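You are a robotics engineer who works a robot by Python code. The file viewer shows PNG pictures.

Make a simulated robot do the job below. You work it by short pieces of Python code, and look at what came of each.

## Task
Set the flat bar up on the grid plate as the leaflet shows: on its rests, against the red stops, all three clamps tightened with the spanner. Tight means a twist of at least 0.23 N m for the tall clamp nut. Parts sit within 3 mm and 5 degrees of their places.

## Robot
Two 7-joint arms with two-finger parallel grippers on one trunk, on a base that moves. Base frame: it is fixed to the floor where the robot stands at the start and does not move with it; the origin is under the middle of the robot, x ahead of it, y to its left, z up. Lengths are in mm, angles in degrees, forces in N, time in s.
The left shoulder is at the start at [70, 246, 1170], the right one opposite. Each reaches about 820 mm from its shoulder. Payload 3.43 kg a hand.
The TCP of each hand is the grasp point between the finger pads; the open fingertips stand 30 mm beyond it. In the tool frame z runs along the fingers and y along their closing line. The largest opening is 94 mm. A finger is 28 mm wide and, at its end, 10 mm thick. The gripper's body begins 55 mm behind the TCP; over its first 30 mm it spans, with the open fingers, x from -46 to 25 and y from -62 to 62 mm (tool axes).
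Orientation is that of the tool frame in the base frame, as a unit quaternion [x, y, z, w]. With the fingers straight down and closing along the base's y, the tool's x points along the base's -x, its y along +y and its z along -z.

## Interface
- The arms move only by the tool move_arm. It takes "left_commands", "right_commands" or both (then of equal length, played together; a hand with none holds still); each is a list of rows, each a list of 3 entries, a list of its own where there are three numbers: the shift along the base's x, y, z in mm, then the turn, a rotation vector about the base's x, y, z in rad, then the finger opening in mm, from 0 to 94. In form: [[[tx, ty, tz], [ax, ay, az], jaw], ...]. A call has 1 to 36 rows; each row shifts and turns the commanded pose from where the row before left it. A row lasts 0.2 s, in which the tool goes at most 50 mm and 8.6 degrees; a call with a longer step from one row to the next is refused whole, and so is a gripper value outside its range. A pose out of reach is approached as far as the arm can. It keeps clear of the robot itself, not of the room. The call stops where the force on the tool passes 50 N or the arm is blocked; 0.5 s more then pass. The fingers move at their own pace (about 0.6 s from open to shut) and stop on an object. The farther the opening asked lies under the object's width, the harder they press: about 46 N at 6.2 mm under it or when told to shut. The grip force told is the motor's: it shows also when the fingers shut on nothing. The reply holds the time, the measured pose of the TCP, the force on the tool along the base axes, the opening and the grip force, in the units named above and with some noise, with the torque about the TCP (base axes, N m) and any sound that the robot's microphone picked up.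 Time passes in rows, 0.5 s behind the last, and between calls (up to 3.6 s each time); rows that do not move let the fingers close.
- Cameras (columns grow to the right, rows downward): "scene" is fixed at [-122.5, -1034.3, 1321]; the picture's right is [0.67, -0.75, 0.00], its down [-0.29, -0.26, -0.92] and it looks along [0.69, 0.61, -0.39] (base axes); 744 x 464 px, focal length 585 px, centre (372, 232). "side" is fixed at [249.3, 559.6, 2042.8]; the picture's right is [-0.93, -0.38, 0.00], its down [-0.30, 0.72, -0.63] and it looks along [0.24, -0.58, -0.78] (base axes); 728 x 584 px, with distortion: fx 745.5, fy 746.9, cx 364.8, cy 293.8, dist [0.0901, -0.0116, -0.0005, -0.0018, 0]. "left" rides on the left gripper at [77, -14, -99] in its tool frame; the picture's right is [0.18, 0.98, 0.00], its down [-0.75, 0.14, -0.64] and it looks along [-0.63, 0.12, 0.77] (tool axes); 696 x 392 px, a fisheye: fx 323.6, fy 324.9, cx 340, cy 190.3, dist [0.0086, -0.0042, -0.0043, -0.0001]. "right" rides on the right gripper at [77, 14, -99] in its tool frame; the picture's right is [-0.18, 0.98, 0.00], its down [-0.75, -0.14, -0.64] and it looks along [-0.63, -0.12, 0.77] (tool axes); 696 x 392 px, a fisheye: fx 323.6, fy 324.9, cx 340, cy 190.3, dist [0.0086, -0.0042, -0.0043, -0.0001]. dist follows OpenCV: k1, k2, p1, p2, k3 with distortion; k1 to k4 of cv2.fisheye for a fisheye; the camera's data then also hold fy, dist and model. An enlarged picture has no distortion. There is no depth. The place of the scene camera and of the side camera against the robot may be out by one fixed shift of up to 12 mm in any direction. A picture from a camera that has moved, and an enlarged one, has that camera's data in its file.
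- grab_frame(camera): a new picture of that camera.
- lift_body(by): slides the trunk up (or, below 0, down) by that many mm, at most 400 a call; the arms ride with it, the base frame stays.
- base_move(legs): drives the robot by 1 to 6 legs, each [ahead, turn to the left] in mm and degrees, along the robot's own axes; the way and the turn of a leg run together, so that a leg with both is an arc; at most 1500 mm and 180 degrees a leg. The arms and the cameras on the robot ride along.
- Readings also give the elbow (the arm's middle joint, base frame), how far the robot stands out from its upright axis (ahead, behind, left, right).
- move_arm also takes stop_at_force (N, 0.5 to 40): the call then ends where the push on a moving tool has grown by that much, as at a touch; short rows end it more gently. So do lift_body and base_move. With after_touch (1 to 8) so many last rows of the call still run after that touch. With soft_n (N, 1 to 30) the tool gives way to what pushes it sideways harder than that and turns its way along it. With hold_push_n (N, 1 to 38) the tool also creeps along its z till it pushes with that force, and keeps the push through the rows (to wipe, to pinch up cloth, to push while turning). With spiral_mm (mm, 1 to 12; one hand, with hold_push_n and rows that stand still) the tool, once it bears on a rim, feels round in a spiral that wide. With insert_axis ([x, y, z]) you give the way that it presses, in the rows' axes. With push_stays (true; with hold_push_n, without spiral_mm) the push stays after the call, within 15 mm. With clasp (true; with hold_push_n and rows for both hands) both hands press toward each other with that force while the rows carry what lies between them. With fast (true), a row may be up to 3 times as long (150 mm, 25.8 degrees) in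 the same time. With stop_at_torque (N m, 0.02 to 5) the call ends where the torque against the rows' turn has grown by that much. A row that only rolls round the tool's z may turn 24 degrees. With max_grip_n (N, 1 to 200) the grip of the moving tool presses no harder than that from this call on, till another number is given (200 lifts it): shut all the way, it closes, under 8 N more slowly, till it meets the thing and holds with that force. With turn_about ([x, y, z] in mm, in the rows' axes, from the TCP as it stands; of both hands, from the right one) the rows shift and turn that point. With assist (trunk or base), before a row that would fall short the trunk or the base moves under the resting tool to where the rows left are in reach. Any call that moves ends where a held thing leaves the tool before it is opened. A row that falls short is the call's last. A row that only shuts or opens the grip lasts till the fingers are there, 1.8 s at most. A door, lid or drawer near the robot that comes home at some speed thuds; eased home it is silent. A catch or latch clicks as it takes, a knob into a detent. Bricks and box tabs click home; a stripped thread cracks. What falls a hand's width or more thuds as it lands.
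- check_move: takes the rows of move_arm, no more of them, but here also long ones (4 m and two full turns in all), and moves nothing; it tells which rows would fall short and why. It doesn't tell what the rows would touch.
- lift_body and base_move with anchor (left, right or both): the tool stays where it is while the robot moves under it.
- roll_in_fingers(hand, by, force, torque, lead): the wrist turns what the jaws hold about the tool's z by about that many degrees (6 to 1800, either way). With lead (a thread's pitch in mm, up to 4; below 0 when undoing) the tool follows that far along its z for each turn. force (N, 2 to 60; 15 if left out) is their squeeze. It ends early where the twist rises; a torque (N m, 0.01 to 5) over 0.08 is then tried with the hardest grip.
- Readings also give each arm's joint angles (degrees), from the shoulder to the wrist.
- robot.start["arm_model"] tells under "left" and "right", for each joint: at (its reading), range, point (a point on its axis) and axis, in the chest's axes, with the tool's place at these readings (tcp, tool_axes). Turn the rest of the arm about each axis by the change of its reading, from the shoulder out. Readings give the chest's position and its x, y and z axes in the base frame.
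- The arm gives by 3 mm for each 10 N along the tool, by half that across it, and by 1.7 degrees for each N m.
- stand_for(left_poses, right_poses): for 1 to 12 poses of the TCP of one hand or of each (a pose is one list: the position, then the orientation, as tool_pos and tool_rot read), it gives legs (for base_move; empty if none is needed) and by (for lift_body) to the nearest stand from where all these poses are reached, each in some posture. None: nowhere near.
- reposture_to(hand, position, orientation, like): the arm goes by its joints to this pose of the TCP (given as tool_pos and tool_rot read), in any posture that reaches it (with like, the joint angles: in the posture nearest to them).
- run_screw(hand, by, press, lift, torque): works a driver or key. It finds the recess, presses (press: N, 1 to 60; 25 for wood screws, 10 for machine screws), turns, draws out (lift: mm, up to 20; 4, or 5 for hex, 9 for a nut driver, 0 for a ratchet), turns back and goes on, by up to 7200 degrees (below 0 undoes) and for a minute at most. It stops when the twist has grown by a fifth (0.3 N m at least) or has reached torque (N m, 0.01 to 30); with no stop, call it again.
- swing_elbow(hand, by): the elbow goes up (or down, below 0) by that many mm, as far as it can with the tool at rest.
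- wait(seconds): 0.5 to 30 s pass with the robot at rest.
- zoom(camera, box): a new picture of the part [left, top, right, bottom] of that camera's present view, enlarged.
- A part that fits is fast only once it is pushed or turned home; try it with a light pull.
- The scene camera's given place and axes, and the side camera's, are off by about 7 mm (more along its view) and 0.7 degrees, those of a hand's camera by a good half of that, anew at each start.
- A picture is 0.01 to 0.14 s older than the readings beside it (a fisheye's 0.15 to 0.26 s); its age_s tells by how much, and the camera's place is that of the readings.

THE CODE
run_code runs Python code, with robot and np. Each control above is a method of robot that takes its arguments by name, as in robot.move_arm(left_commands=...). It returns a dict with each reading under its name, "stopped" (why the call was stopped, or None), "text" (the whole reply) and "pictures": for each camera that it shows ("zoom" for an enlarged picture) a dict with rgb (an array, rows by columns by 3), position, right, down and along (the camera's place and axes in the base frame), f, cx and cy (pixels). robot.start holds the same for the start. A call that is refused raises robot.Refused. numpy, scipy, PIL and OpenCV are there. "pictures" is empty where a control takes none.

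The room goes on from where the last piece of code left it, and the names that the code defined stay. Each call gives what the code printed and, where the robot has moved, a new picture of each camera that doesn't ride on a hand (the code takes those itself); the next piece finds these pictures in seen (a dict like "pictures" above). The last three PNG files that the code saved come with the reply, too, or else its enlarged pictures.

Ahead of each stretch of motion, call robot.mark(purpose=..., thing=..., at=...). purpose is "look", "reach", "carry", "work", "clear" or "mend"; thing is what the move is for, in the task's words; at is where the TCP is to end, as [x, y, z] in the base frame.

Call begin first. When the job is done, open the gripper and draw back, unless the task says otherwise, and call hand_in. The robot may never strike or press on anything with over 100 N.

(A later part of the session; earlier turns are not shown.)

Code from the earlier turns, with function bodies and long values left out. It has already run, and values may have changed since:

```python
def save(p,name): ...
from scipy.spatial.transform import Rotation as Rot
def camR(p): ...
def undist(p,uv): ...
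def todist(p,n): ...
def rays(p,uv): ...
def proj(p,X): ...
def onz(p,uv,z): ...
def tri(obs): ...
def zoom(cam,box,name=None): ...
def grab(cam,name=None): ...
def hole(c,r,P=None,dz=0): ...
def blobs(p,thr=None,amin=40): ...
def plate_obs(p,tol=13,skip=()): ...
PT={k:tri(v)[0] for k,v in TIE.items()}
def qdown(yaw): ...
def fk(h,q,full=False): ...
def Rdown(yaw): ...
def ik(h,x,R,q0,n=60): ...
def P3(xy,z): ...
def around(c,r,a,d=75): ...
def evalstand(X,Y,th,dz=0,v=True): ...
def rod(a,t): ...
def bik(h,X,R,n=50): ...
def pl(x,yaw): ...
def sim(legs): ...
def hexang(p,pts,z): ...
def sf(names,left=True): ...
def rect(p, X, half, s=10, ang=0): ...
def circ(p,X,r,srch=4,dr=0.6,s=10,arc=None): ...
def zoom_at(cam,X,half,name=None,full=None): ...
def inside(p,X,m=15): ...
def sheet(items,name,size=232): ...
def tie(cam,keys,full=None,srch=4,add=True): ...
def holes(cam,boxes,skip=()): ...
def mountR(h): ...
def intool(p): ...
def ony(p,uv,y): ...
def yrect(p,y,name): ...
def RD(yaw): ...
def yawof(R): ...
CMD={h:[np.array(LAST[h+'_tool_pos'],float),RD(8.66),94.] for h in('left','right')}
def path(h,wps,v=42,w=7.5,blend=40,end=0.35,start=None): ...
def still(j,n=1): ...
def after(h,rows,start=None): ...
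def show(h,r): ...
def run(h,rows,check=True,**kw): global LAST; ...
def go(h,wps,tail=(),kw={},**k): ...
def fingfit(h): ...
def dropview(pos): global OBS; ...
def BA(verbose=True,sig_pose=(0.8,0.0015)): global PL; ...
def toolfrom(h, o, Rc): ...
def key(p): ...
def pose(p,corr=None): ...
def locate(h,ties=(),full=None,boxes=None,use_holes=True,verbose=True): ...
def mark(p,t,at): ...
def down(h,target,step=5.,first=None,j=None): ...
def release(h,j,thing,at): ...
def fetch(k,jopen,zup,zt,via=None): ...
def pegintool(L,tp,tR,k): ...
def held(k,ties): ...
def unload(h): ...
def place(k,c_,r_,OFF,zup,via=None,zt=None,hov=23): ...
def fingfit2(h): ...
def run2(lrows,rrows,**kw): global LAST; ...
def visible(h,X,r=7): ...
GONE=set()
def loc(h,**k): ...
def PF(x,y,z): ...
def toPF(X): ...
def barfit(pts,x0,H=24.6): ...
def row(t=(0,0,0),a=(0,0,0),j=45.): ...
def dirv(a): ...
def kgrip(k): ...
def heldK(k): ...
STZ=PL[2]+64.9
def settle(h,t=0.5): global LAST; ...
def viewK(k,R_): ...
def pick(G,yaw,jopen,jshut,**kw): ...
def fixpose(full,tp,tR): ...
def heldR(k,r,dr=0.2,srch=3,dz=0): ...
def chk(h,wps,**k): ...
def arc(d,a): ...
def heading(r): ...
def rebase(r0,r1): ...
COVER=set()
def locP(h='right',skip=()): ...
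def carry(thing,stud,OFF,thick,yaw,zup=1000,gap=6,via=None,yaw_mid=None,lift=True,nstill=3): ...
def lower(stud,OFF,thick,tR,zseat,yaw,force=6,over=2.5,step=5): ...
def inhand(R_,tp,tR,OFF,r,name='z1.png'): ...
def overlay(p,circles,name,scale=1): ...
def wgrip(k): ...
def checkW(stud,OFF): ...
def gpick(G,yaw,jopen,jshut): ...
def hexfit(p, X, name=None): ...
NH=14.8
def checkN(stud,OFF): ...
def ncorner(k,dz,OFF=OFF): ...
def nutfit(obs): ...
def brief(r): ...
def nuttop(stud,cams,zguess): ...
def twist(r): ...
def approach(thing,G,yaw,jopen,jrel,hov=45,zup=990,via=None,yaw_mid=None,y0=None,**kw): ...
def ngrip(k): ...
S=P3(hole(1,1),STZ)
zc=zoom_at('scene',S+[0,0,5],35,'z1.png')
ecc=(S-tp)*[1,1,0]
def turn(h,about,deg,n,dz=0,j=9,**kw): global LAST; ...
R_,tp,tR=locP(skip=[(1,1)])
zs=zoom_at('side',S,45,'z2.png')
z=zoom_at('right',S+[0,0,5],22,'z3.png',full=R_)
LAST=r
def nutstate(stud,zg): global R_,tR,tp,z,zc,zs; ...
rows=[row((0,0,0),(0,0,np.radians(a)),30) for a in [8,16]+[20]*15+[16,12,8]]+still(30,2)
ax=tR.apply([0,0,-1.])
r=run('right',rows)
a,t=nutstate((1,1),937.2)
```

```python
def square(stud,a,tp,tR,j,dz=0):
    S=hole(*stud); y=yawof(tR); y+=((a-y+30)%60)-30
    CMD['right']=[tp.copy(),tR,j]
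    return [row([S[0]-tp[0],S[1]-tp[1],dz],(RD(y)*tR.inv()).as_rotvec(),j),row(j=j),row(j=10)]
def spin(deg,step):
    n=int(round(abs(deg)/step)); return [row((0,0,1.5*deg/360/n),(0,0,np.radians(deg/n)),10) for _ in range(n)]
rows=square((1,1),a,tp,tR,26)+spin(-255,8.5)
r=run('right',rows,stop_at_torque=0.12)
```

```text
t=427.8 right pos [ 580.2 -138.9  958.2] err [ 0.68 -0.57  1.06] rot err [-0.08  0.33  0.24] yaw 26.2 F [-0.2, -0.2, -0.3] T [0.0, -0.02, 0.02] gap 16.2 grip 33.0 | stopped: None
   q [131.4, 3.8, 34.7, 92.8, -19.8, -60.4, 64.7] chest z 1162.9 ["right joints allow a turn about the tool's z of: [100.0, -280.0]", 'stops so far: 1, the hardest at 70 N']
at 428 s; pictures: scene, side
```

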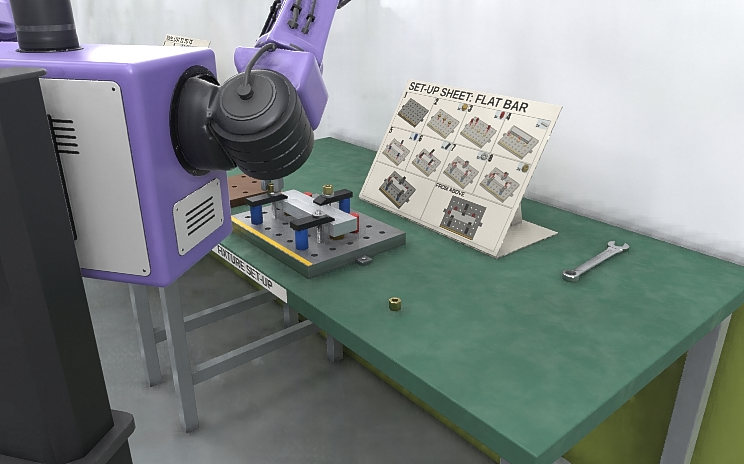

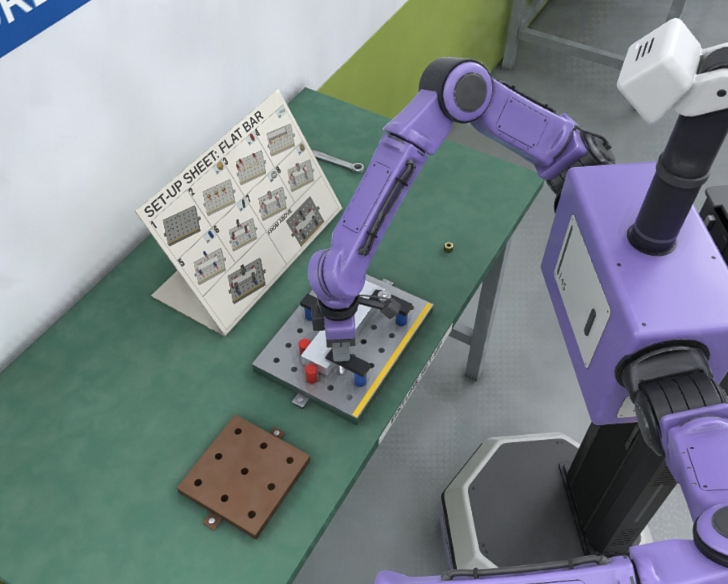

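```python
r=run('right',spin(-95,5),stop_at_torque=0.06)
a,t=nutstate((1,1),936)
```

```text
t=432.0 right pos [ 580.1 -139.   957.9] err [ 0.58 -0.67  1.16] rot err [ 0.2   0.28 16.79] yaw -52.2 F [2.5, 1.6, 0.4] T [0.01, -0.04, -0.05] gap 16.2 grip 32.7 | stopped: stopped in row 17 (right hand): the torque grew by the amount asked; the commanded pose is now the measured one
   q [139.4, -10.4, 21.7, 93.2, 5.4, -53.3, 123.4] chest z 1161.6 ["right joints allow a turn about the tool's z of: [30.0, -360.0]", 'stops so far: 1, the hardest at 70 N', 'stopped in row 17 (right hand): the torque grew by the amount asked; the commanded pose is now the measured one']
locate n=5 rms 0.03 fix [ 1.4  -0.14  0.93] [ 0.06 -1.14  1.56] tool [ 579.62 -138.45  956.47] -cmd [-0.48  0.55 -1.43] rot [ 0.24  0.02 14.97]
right top z 936.17 side err 0.0 r 5.34
side top z 929.47 side err 1.01 r 5.18
corner 6.0 hand yaw -54.0 ecc [-0.1   0.12] tcp over nut top 20.3
at 432 s; pictures: scene, side, z3.png, z2.png, z1.png
```

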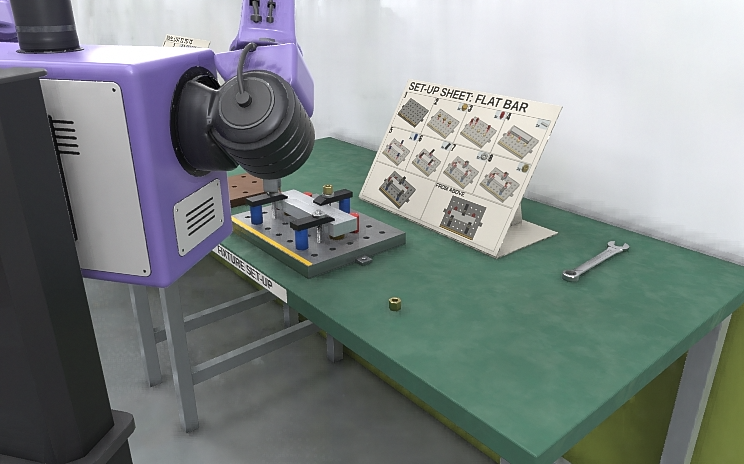

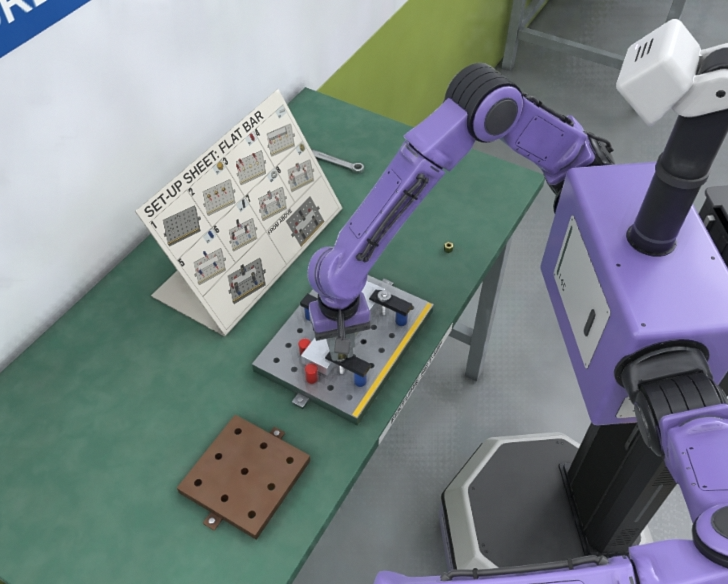

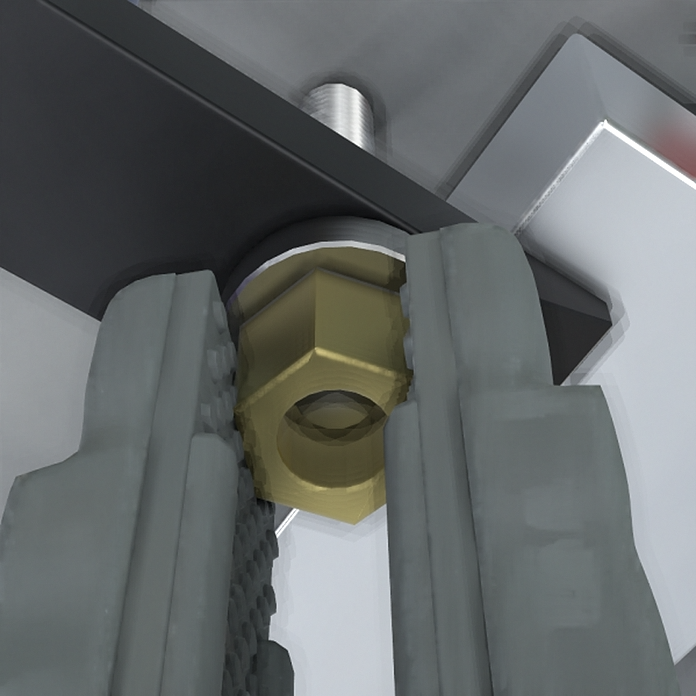

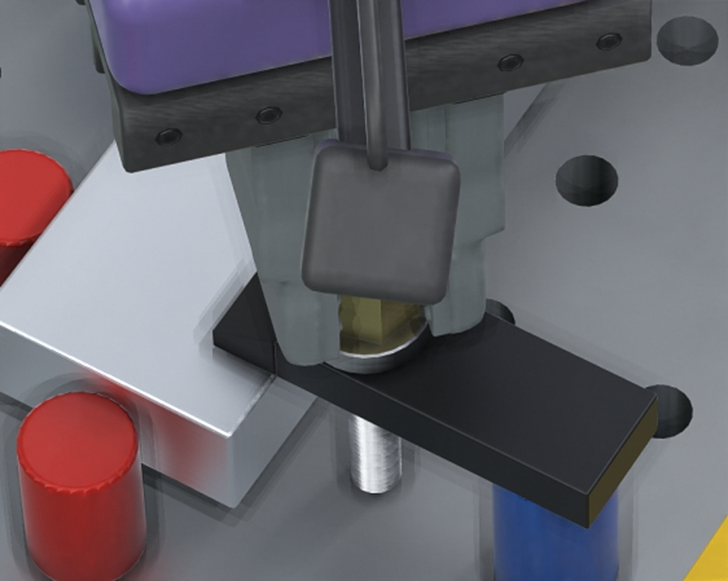

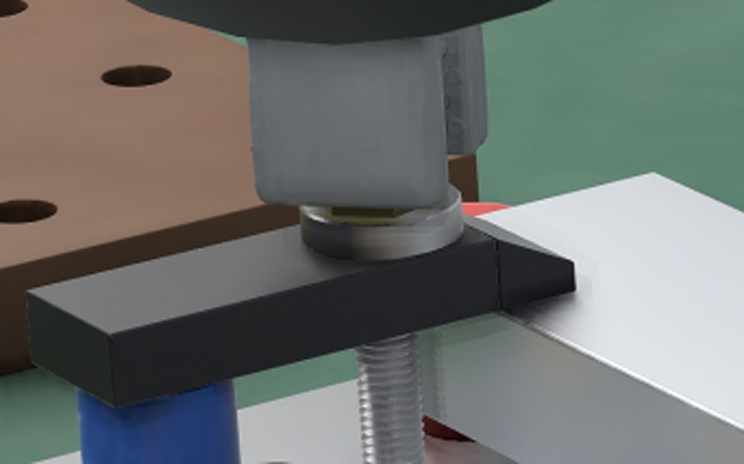

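```python
COVER.add((1,1)); CMD['right']=[np.array([579.5,-138.6,956.7]),Rot.from_rotvec(np.radians([0.2,0.15,0]))*RD(-52.2),28.]
G=ngrip('nutA'); c=CMD['right'][0]
for yaw in(-5,55,115):
    for via in([570,-400,1000.],):
        w=[(P3(c,995),-52.2,None),(via,(yaw-52)/2+10,None),(G+[0,0,71],yaw,None),(G+[0,0,26],yaw,None),(G,yaw,None)]
        print(yaw,chk('right',w,blend=[14,80,40,0],w=8.2))
```

```text
-5 (14, '[ 523.15 -484.45  964.75]', 'right hand would fall short: row 10, 11, 12 (row 10: joint 4 at its end (1 is at the shoulder); short by 22.0 mm and 2.0 degrees; the last pose is in reach with the trunk moved by 50.0 mm; with assist the robot looks for a place from which the rows are in reach)')
55 (18, '[ 526.   -479.31  966.89]', 'right hand would fall short: row 13, 14, 15 (row 13: joint 4 at its end (1 is at the shoulder); short by 16.0 mm and 4.0 degrees; the last pose is in reach with the trunk moved by 50.0 mm; with assist the robot looks for a place from which the rows are in reach)')
115 (25, '[ 531.37 -469.63  970.93]', 'right hand would fall short: row 18, 19, 20, 21, 22 (row 18: joint 4 at its end (1 is at the shoulder); short by 5.0 mm and 2.0 degrees; the last pose is in reach with the trunk moved by 50.0 mm; with assist the robot looks for a place from which the rows are in reach)')
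at 432 s; pictures: scene, side
```

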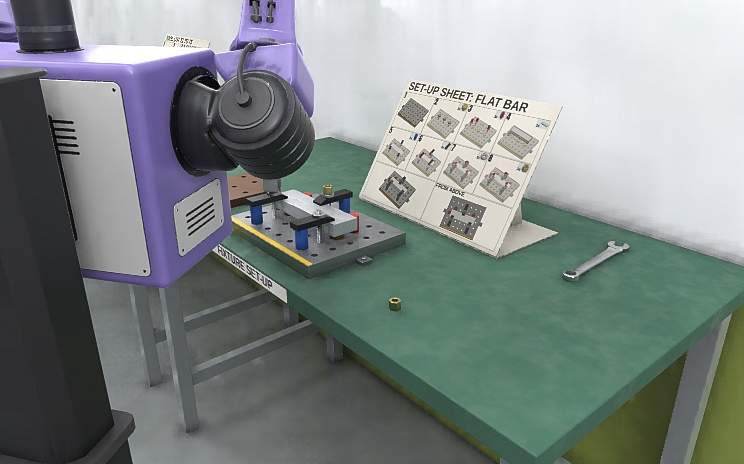

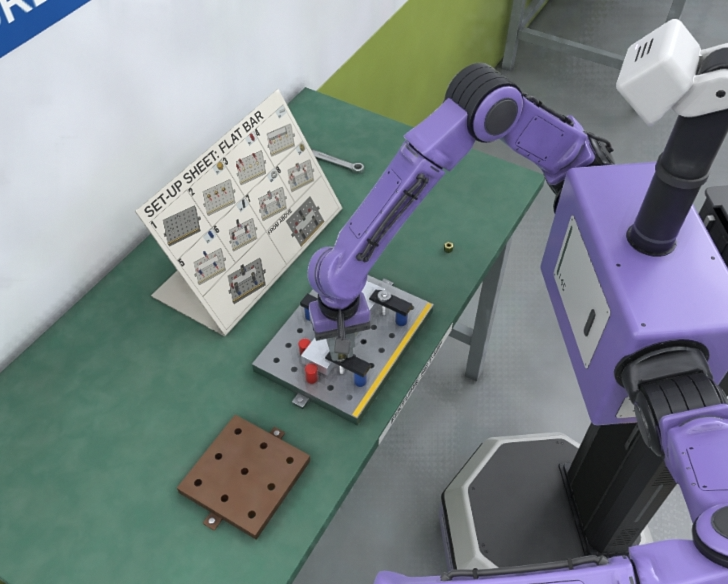

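```python
mark('clear','nuts',CMD['right'][0]+[0,0,88])
r0=run('right',still(29))
r=robot.lift_body(by=88); LAST=r; brief(r)
dz=r['chest position'][2]-r0['chest position'][2]; print(dz,r['trunk travel left (down, up)'])
for h in CMD: CMD[h][0]=CMD[h][0]+[0,0,dz]
show('right',r)
for yaw in(-5,55):
    w=[([585,-400,990.],(yaw-52)/2+5,30),(G+[8,8,55],yaw,30),(G+[0,0,26],yaw,30),(G,yaw,30)]
    print(yaw,chk('right',w,blend=[80,25,0],w=8.2))
```

```text
t=432.6 right pos [ 580.  -139.   956.2] err [ 0.5 -0.4 -0.5] rot err [0.05 0.11 0.25] yaw -52.0 F [-0.5, -0.3, 0.5] T [-0.02, -0.04, -0.01] gap 29.2 grip 0.1 | stopped: None
   q [139.4, -10.4, 21.7, 93.3, 5.3, -53.2, 123.2] chest z 1161.5 ["right joints allow a turn about the tool's z of: [30.0, -360.0]", 'stops so far: 1, the hardest at 70 N']
time: 434.4
right_tool_pos: [580.9, -138.5, 1045.8]
right_tool_rot: [0.437, 0.899, 0.001, -0.002]
right_ft_force: [-0.2, 0.1, 0.8]
right_ft_torque: [-0.02, 0.02, 0.01]
right_finger_gap: 29.2
right_grip_force: 0.1
right_joint angles: [139.3, -10.2, 21.8, 93.2, 5.0, -53.3, 123.4]
stops so far: 1, the hardest at 70 N
90.29999999999995 [-831.0, 9.0]
t=434.4 right pos [ 580.9 -138.5 1045.8] err [ 1.4  0.1 -1.2] rot err [0.   0.   0.35] yaw -51.8 F [-0.2, 0.1, 0.8] T [-0.02, 0.02, 0.01] gap 29.2 grip 0.1 | stopped: None
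   q [139.3, -10.2, 21.8, 93.2, 5.0, -53.3, 123.4] chest z 1251.8 ['stops so far: 1, the hardest at 70 N']
-5 (13, '', 'every row is in reach')
55 (17, '', 'every row is in reach')
at 434 s; pictures: scene, side
```

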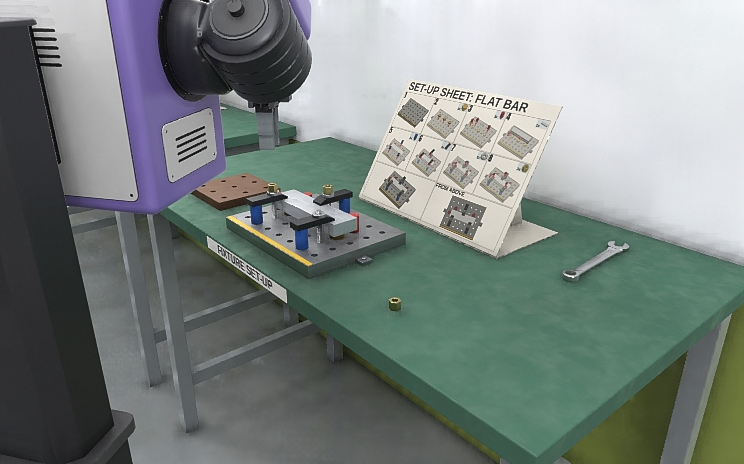

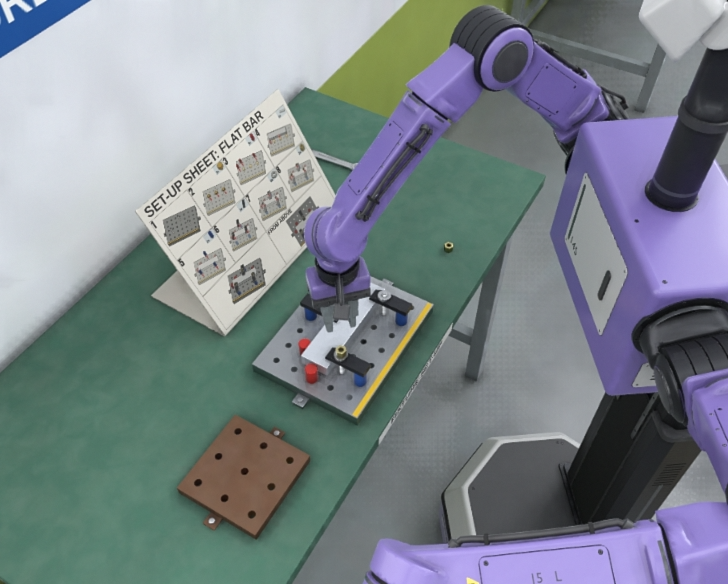

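```python
CMD['right'][0][2]=1046.2; mark('reach','nuts',G)
r=go('right',[([585,-400,990.],-24,30),(G+[8,8,55],-5,30),(G+[0,0,26],-5,30)],tail=still(30,3),blend=[80,25],w=8.2,end=0.2)
R_,tp,tR=loc('right'); CMD['right'][0]=tp.copy(); print('elbow',r['right_elbow'])
z=zoom_at('right',PT['nutA'],20,full=R_); W,rr,s=circ(z,PT['nutA'],5.3,2); a,ap=hexfit(z,W,'s.png'); print(W-PT['nutA'],rr,a,yawof(tR))
assert abs(a+5)<8
r=gpick(ngrip('nutA'),a,27,9)
assert not r['stopped']
OFF=heldR('nutA',5.35,dr=0.2)
```

```text
t=437.6 right pos [ 497.9 -528.4  901.4] err [-0.29  1.03  0.43] rot err [0.35 0.1  0.19] yaw -4.8 F [-0.6, 0.3, 0.3] T [0.01, 0.06, -0.02] gap 29.2 grip 0.1 | stopped: None
   q [132.1, 11.5, -25.2, 140.7, -58.2, 16.5, 56.4] chest z 1250.8 ["right joints allow a turn about the tool's z of: [270.0, -200.0]", 'stops so far: 1, the hardest at 70 N']
ties ['nutA']
locate n=5 rms 0.05 fix [0.88 1.1  0.88] [-0.03 -0.05  0.03] tool [ 498.11 -528.93  900.35] -cmd [-0.08  0.5  -0.62] rot [0.26 0.14 0.23]
elbow [517.1, -460.5, 1419.7]
[ 0.05 -0.1   0.  ] 5.35 -2.5 -4.774162097312159
t=439.9 right pos [ 498.4 -530.   874.5] err [ 0.21 -0.57 -0.47] rot err [0.23 0.22 0.21] yaw -2.3 F [0.0, 0.2, 0.3] T [0.03, -0.01, -0.02] gap 16.3 grip 35.7 | stopped: None
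   q [124.3, 9.7, -23.7, 137.4, -56.0, 21.9, 52.3] chest z 1250.8 ["right joints allow a turn about the tool's z of: [280.0, -160.0]", 'stops so far: 1, the hardest at 70 N']
locate n=4 rms 0.03 fix [-0.26 -0.91  1.03] [-0.  -0.1  0. ] tool [ 498.33 -529.56  874.53] -cmd [ 0.15 -0.13 -0.43] rot [0.27 0.08 0.2 ]
nutA [] [ 0.35 -0.25  0.  ] 5.4 tcp z 36.57 in tool [-0.24 -0.21 21.78]
at 440 s; pictures: scene, side, z1.png, s.png
```

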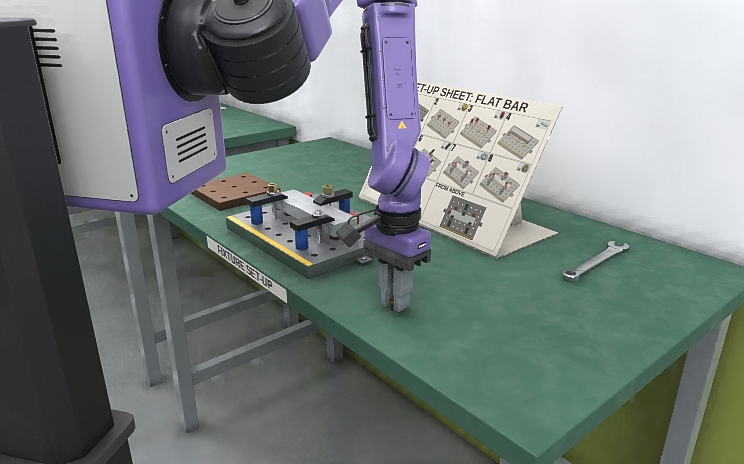

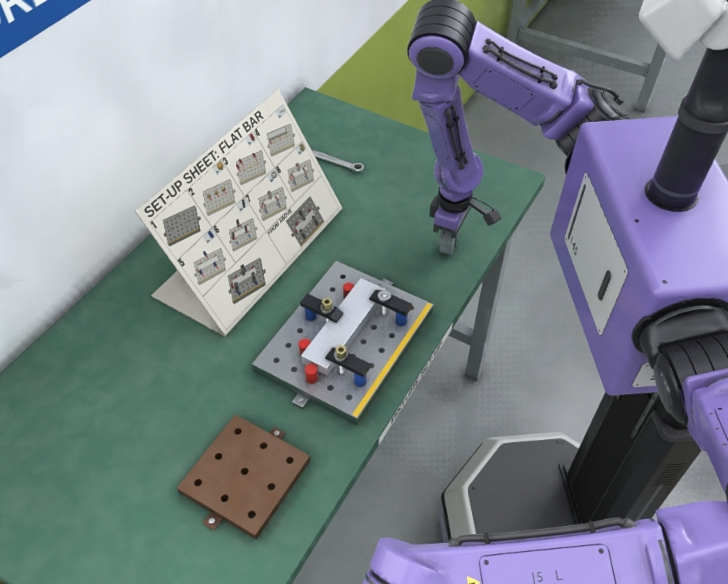

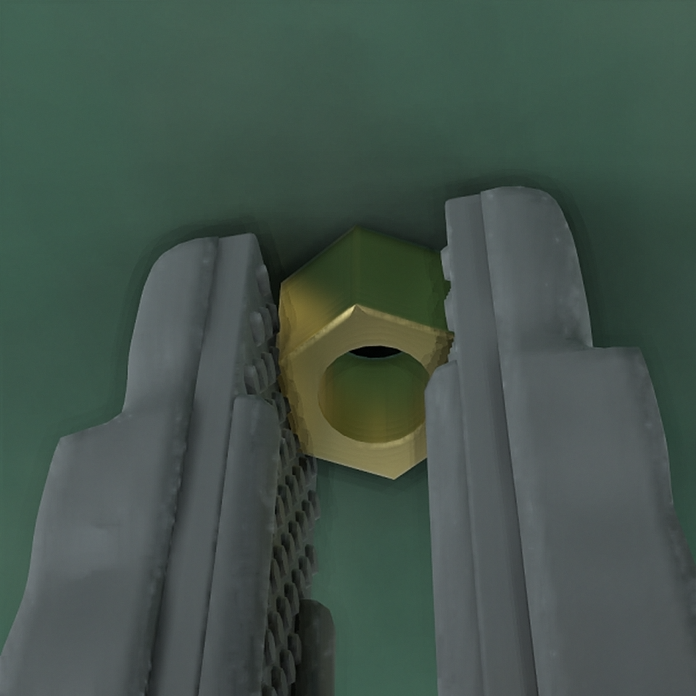

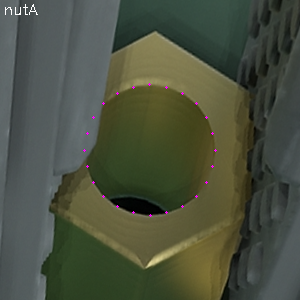

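```python
GONE.add('nutA'); OFF=np.array([0.1,-0.15,21.2]); h='right'
CMD[h][1]=Rot.from_rotvec(np.radians([0.22,0.12,0.2]))*CMD[h][1]
c=CMD[h][0]; T=P3(hole(5,1),STZ+4.5)-RD(110).apply(OFF+[0,0,NH]); mark('carry','nuts',T)
rows=[row((0,0,6),j=9)]; rows+=path(h,[(P3(c,925)+[10,10,0],5,None),([555,-400,988.],55,None),(P3(T,992),110,None),(T,110,None)],start=after(h,rows),blend=[30,50,20],end=0.2,w=8.2)+still(9,4)
r=run(h,rows); print('elbow',r['right_elbow'])
R_,tp,tR=locP(skip=[(5,1)]); CMD[h][0]=tp.copy(); B=tp+tR.apply(OFF+[0,0,NH]); S=P3(hole(5,1),STZ); print(B-S)
checkN((5,1),OFF)
```

```text
t=444.4 right pos [ 558.4 -295.7  968. ] err [ 1.39  1.02 -0.37] rot err [ 0.19 -0.13  0.04] yaw 110.0 F [-0.6, -0.3, 0.1] T [-0.01, -0.04, 0.0] gap 16.3 grip 36.1 | stopped: None
   q [131.5, 29.8, 26.5, 121.9, -59.1, -48.1, -6.2] chest z 1251.5 ["right joints allow a turn about the tool's z of: [250.0, -180.0]", 'stops so far: 1, the hardest at 70 N']
elbow [535.3, -528.1, 1401.3]
locate n=5 rms 0.01 fix [-0.77 -0.26 -0.18] [ 0.03 -0.08  0.05] tool [ 556.26 -296.31  967.69] -cmd [-0.75  0.41 -0.68] rot [ 0.25 -0.12  0.05]
[-0.68  0.57  3.82]
at 444 s; pictures: scene, side, s1.png, s2.png, s3.png
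```

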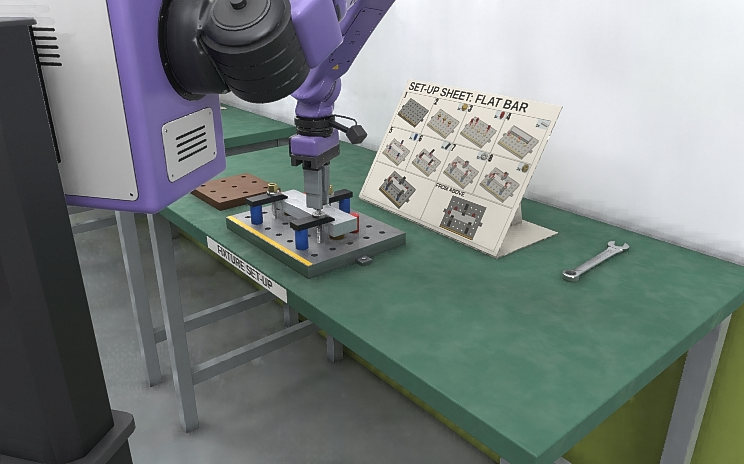

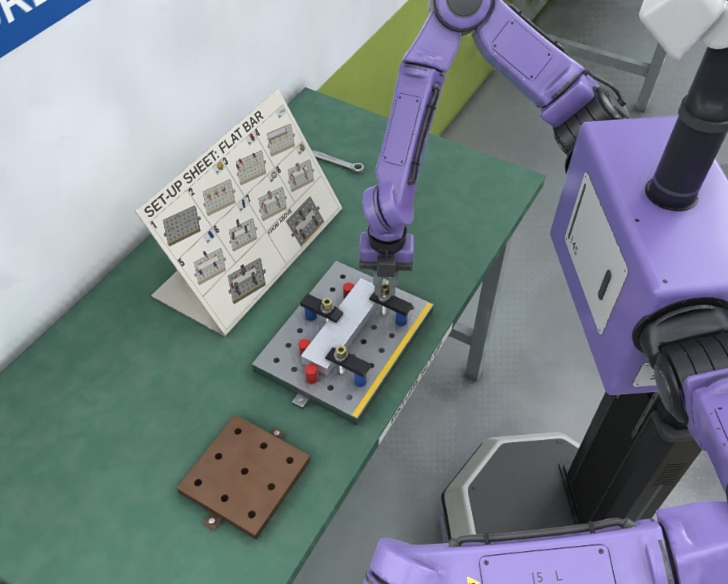

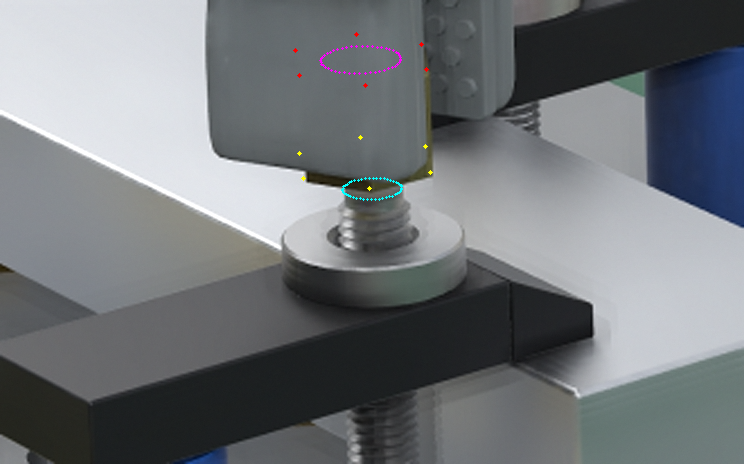

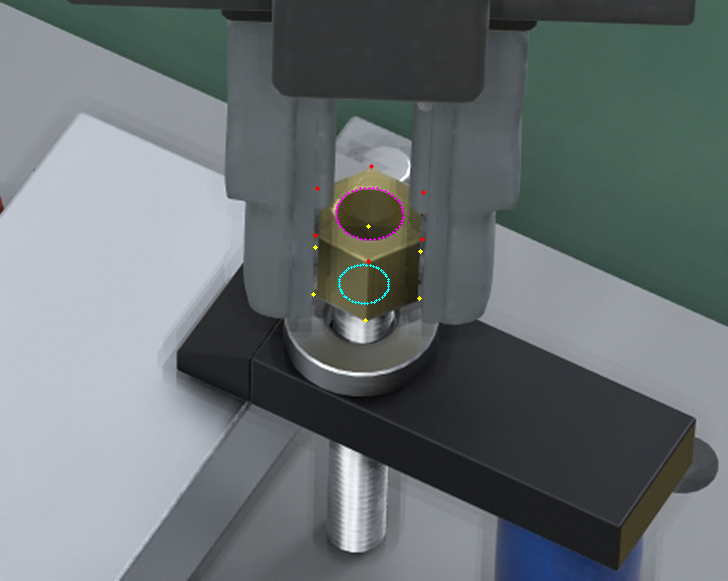

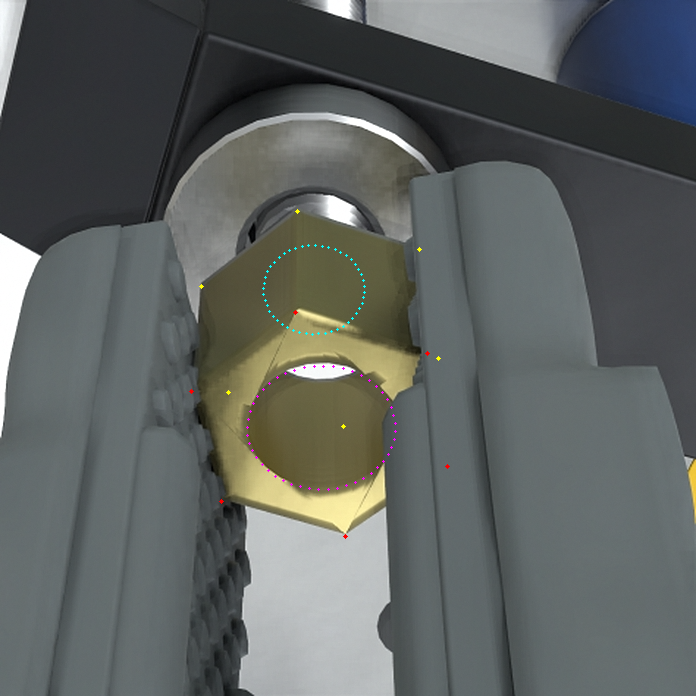

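```python
mark('work','nuts',CMD['right'][0]-[0,0,5]); z0=CMD['right'][0].copy()
rows=[row((0.55,-0.35,-1.0),j=9)]+[row((0,0,-1.3),j=9) for _ in range(6)]
r=run('right',rows,stop_at_force=4)
a,t=nutstate((5,1),941.7); print('moved',tp-z0)
assert r['stopped'] and abs(t[0]-941.8)<0.8 and np.hypot(*r['right_ft_force'][:2])<5
CMD['right'][0]=tp.copy(); ecc=(S-tp)*[1,1,0]
r=turn('right',ecc,-120,15,dz=-0.8)
a,t=nutstate((5,1),941.3)
```

```text
t=446.1 right pos [ 557.9 -296.9  964.9] err [ 1.09 -0.24  6.01] rot err [ 0.19 -0.13  0.04] yaw 110.0 F [0.1, -0.2, 0.8] T [-0.01, 0.01, 0.01] gap 16.3 grip 36.3 | stopped: stopped in row 6 (right hand): the force on the tool changed by as much as was asked; the commanded pose now lies on the row's line, as far along as the tool got
   q [130.9, 29.6, 26.3, 121.6, -59.7, -47.5, -6.2] chest z 1251.5 ["right joints allow a turn about the tool's z of: [250.0, -180.0]", 'stops so far: 1, the hardest at 70 N', "stopped in row 6 (right hand): the force on the tool changed by as much as was asked; the commanded pose now lies on the row's line, as far along as the tool got"]
locate n=8 rms 0.02 fix [-0.84 -0.93  0.62] [-0.01 -0.01  0.01] tool [ 557.01 -296.62  963.53] -cmd [-0.89  0.28 -1.37] rot [ 0.23 -0.05 -0.01]
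right top z 942.23 side err 0.01 r 5.38
side top z 941.74 side err 0.06 r 5.35
corner -11.0 hand yaw 110.0 ecc [ 0.18 -0.14] tcp over nut top 21.3
moved [ 0.74 -0.31 -4.16]
t=449.6 right pos [ 558.2 -296.9  964.5] err [ 0.8  -0.23  1.77] rot err [-0.12 -0.1   0.13] yaw -9.9 F [0.1, -0.3, 0.1] T [0.0, 0.01, 0.06] gap 16.3 grip 36.1 | stopped: None
   q [139.7, 4.1, 12.1, 121.4, -24.2, -25.7, 79.9] chest z 1251.9 ["right joints allow a turn about the tool's z of: [130.0, -300.0]", 'stops so far: 1, the hardest at 70 N']
locate n=5 rms 0.02 fix [-2.87 -0.97  2.58] [ 0.    0.96 -0.99] tool [ 557.44 -296.63  963.09] -cmd [0.03 0.05 0.36] rot [-0.11 -0.18  1.63]
right top z 941.75 side err 0.05 r 5.33
side top z 944.7 side err 3.13 r 5.18
corner -8.5 hand yaw -8.4 ecc [-0.25 -0.13] tcp over nut top 21.35
at 450 s; pictures: scene, side, z3.png, z2.png, z1.png
```

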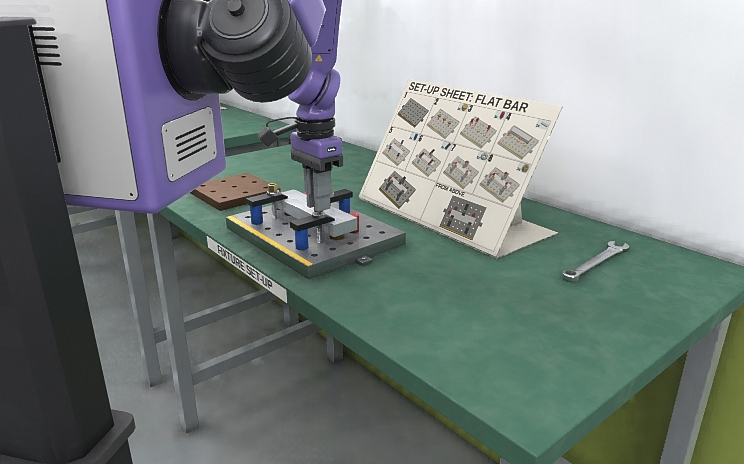

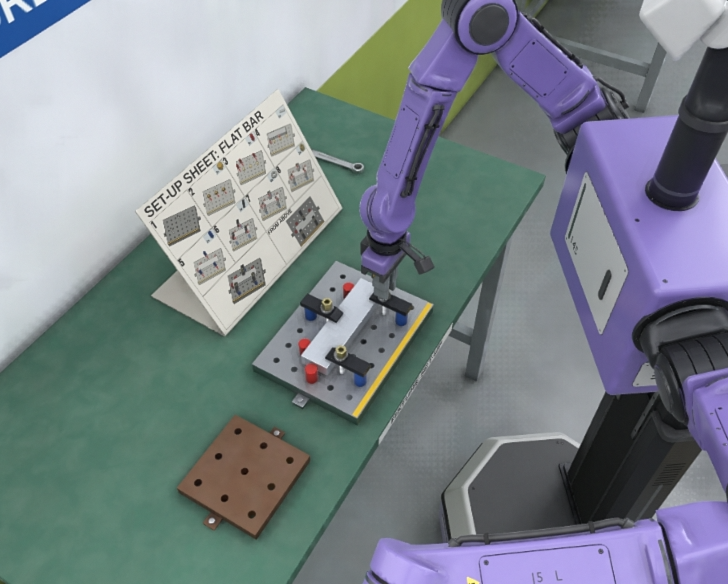

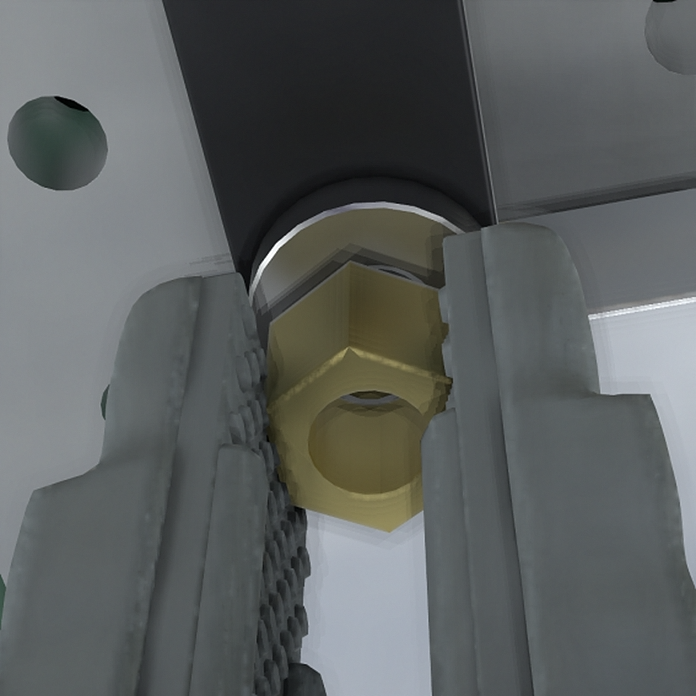

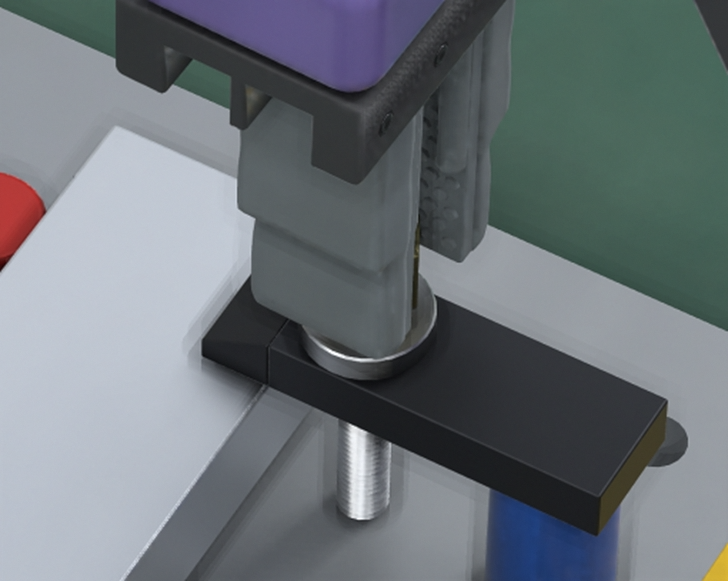

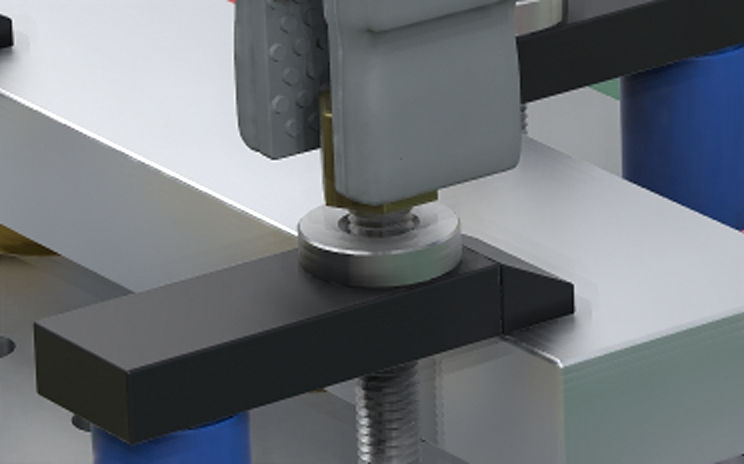

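```python
r=robot.roll_in_fingers(hand='right',by=1080,lead=1.5,force=15,torque=0.07); LAST=r; brief(r); print(r['stopped'],r['right_elbow'],r['chest position'])
a,t=nutstate((5,1),937.2); print(np.degrees((tR*RD(yawof(tR)).inv()).as_rotvec()))
```

```text
time: 512.2
right_tool_pos: [558.8, -297.5, 957.8]
right_tool_rot: [0.867, 0.498, -0.005, -0.001]
right_ft_force: [0.4, 0.4, 0.3]
right_mean force: [-0.12, -0.17, -0.22]
right_ft_torque: [0.01, -0.03, 0.0]
right_finger_gap: 26.6
right_grip_force: 0.0
right_joint angles: [141.1, -14.9, 3.6, 120.6, 33.1, -25.3, 141.8]
stops so far: 1, the hardest at 70 N
fingers rolled: 1010.0
strokes: 7
None [420.4, -345.7, 1450.8] [107.0, -323.0, 1251.5]
locate n=4 rms 0.01 fix [ 0.71 -0.6   0.71] [ 0.03 -0.03  0.06] tool [ 558.15 -297.23  957.27] -cmd [ 0.75 -0.55 -5.46] rot [  -0.78    0.27 -110.28]
right top z 937.19 side err 0.07 r 5.35
side top z 936.91 side err 0.07 r 5.35
corner -0.5 hand yaw -120.3 ecc [-0.96  0.47] tcp over nut top 20.08
[-0.19  0.67  0.  ]
at 512 s; pictures: scene, side, z3.png, z2.png, z1.png
```

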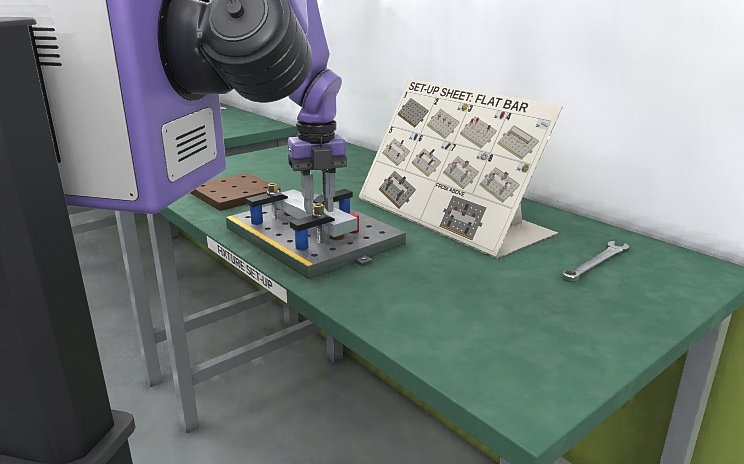

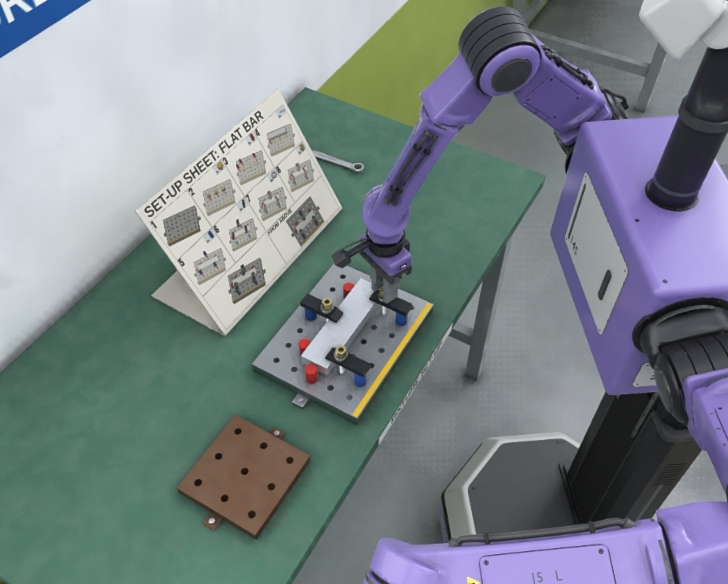

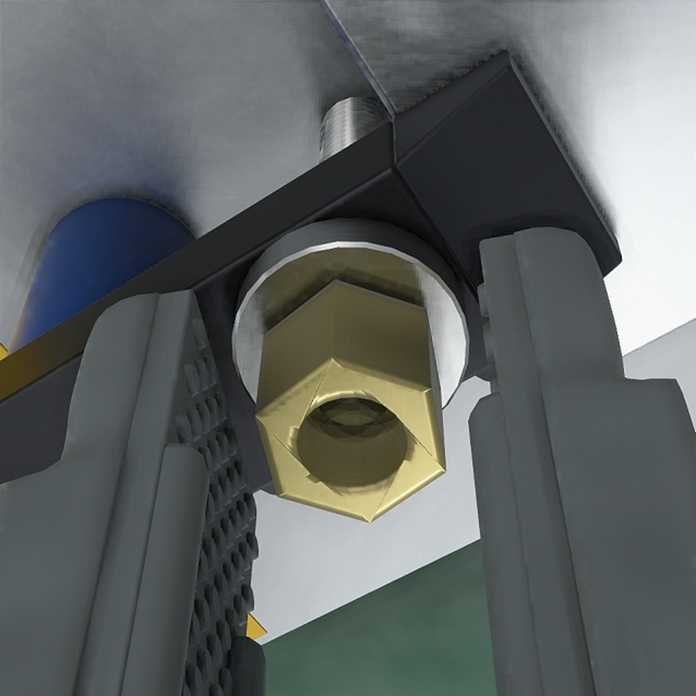

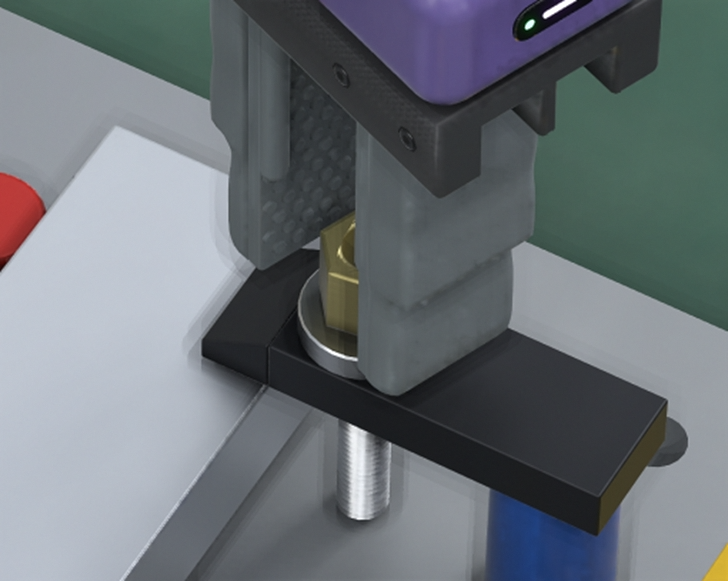

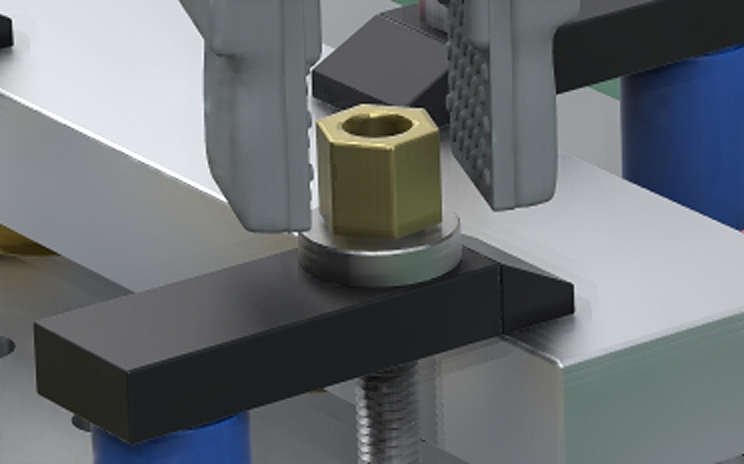

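```python
CMD['right']=[tp.copy(),tR,26.]
rows=[row((0,0,0),(0,0,np.radians(a_)),30) for a_ in [8,16]+[20]*15+[16,12,8]]+still(30,2)
ax=tR.apply([0,0,-1.])
for q in rows: q[1]=(ax*np.linalg.norm(q[1])).tolist()
r=run('right',rows); print(r['right_elbow'])
a,t=nutstate((5,1),937.0)
assert np.linalg.norm((S-tp)[:2])<2.5
r=run('right',square((5,1),a,tp,tR,26)+spin(-221,8.5),stop_at_torque=0.1)
if not r['stopped']: r=run('right',spin(-110,5),stop_at_torque=0.06)
a,t=nutstate((5,1),936)
```

```text
t=517.1 right pos [ 558.7 -297.3  957.8] err [ 0.55 -0.07  0.53] rot err [ 0.11 -0.06  0.03] yaw -120.3 F [0.1, -0.2, 0.3] T [-0.03, 0.02, -0.03] gap 29.4 grip 0.1 | stopped: None
   q [117.5, 43.9, 41.0, 120.7, -67.9, -65.3, -127.5] chest z 1252.3 ["right joints allow a turn about the tool's z of: [360.0, -50.0]", 'stops so far: 1, the hardest at 70 N']
[554.6, -574.3, 1335.2]
locate n=4 rms 0.01 fix [-0.36 -1.11  2.04] [ 0.01 -0.1   0.21] tool [ 557.61 -297.55  957.11] -cmd [-0.54 -0.32 -0.16] rot [ 0.05 -0.07  0.06]
right top z 937.31 side err 0.06 r 5.39
side top z 937.02 side err 0.05 r 5.25
corner -0.5 hand yaw -120.2 ecc [-0.42  0.79] tcp over nut top 19.8
t=524.3 right pos [ 558.3 -296.8  956.9] err [ 1.11 -0.04  0.71] rot err [-0.36  0.06 -0.33] yaw 18.2 F [1.0, -3.0, 0.8] T [0.05, -0.02, 0.03] gap 16.1 grip 32.4 | stopped: None
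   q [137.7, 7.4, 13.7, 120.9, -33.0, -27.2, 59.5] chest z 1251.8 ["right joints allow a turn about the tool's z of: [150.0, -270.0]", 'stops so far: 1, the hardest at 70 N']
t=528.1 right pos [ 558.3 -297.3  956.6] err [ 1.11 -0.54  0.87] rot err [ 0.    0.17 41.6 ] yaw -49.9 F [0.5, -1.1, -1.2] T [0.0, 0.01, -0.08] gap 16.1 grip 32.4 | stopped: stopped in row 15 (right hand): the torque grew by the amount asked; the commanded pose is now the measured one
   q [139.8, -3.5, 8.5, 120.7, -2.7, -22.5, 100.2] chest z 1251.1 ["right joints allow a turn about the tool's z of: [80.0, -340.0]", 'stops so far: 1, the hardest at 70 N', 'stopped in row 15 (right hand): the torque grew by the amount asked; the commanded pose is now the measured one']
locate n=13 rms 0.15 fix [ 0.94 -0.09  0.82] [-0.03 -0.36  0.53] tool [ 557.78 -296.94  955.95] -cmd [-0.52  0.36 -0.65] rot [-0.06  0.22 41.07]
right top z 936.54 side err 0.14 r 5.33
side top z 935.75 side err 0.14 r 5.25
corner 9.0 hand yaw -50.4 ecc [-0.59  0.18] tcp over nut top 19.41
at 528 s; pictures: scene, side, z3.png, z2.png, z1.png
```

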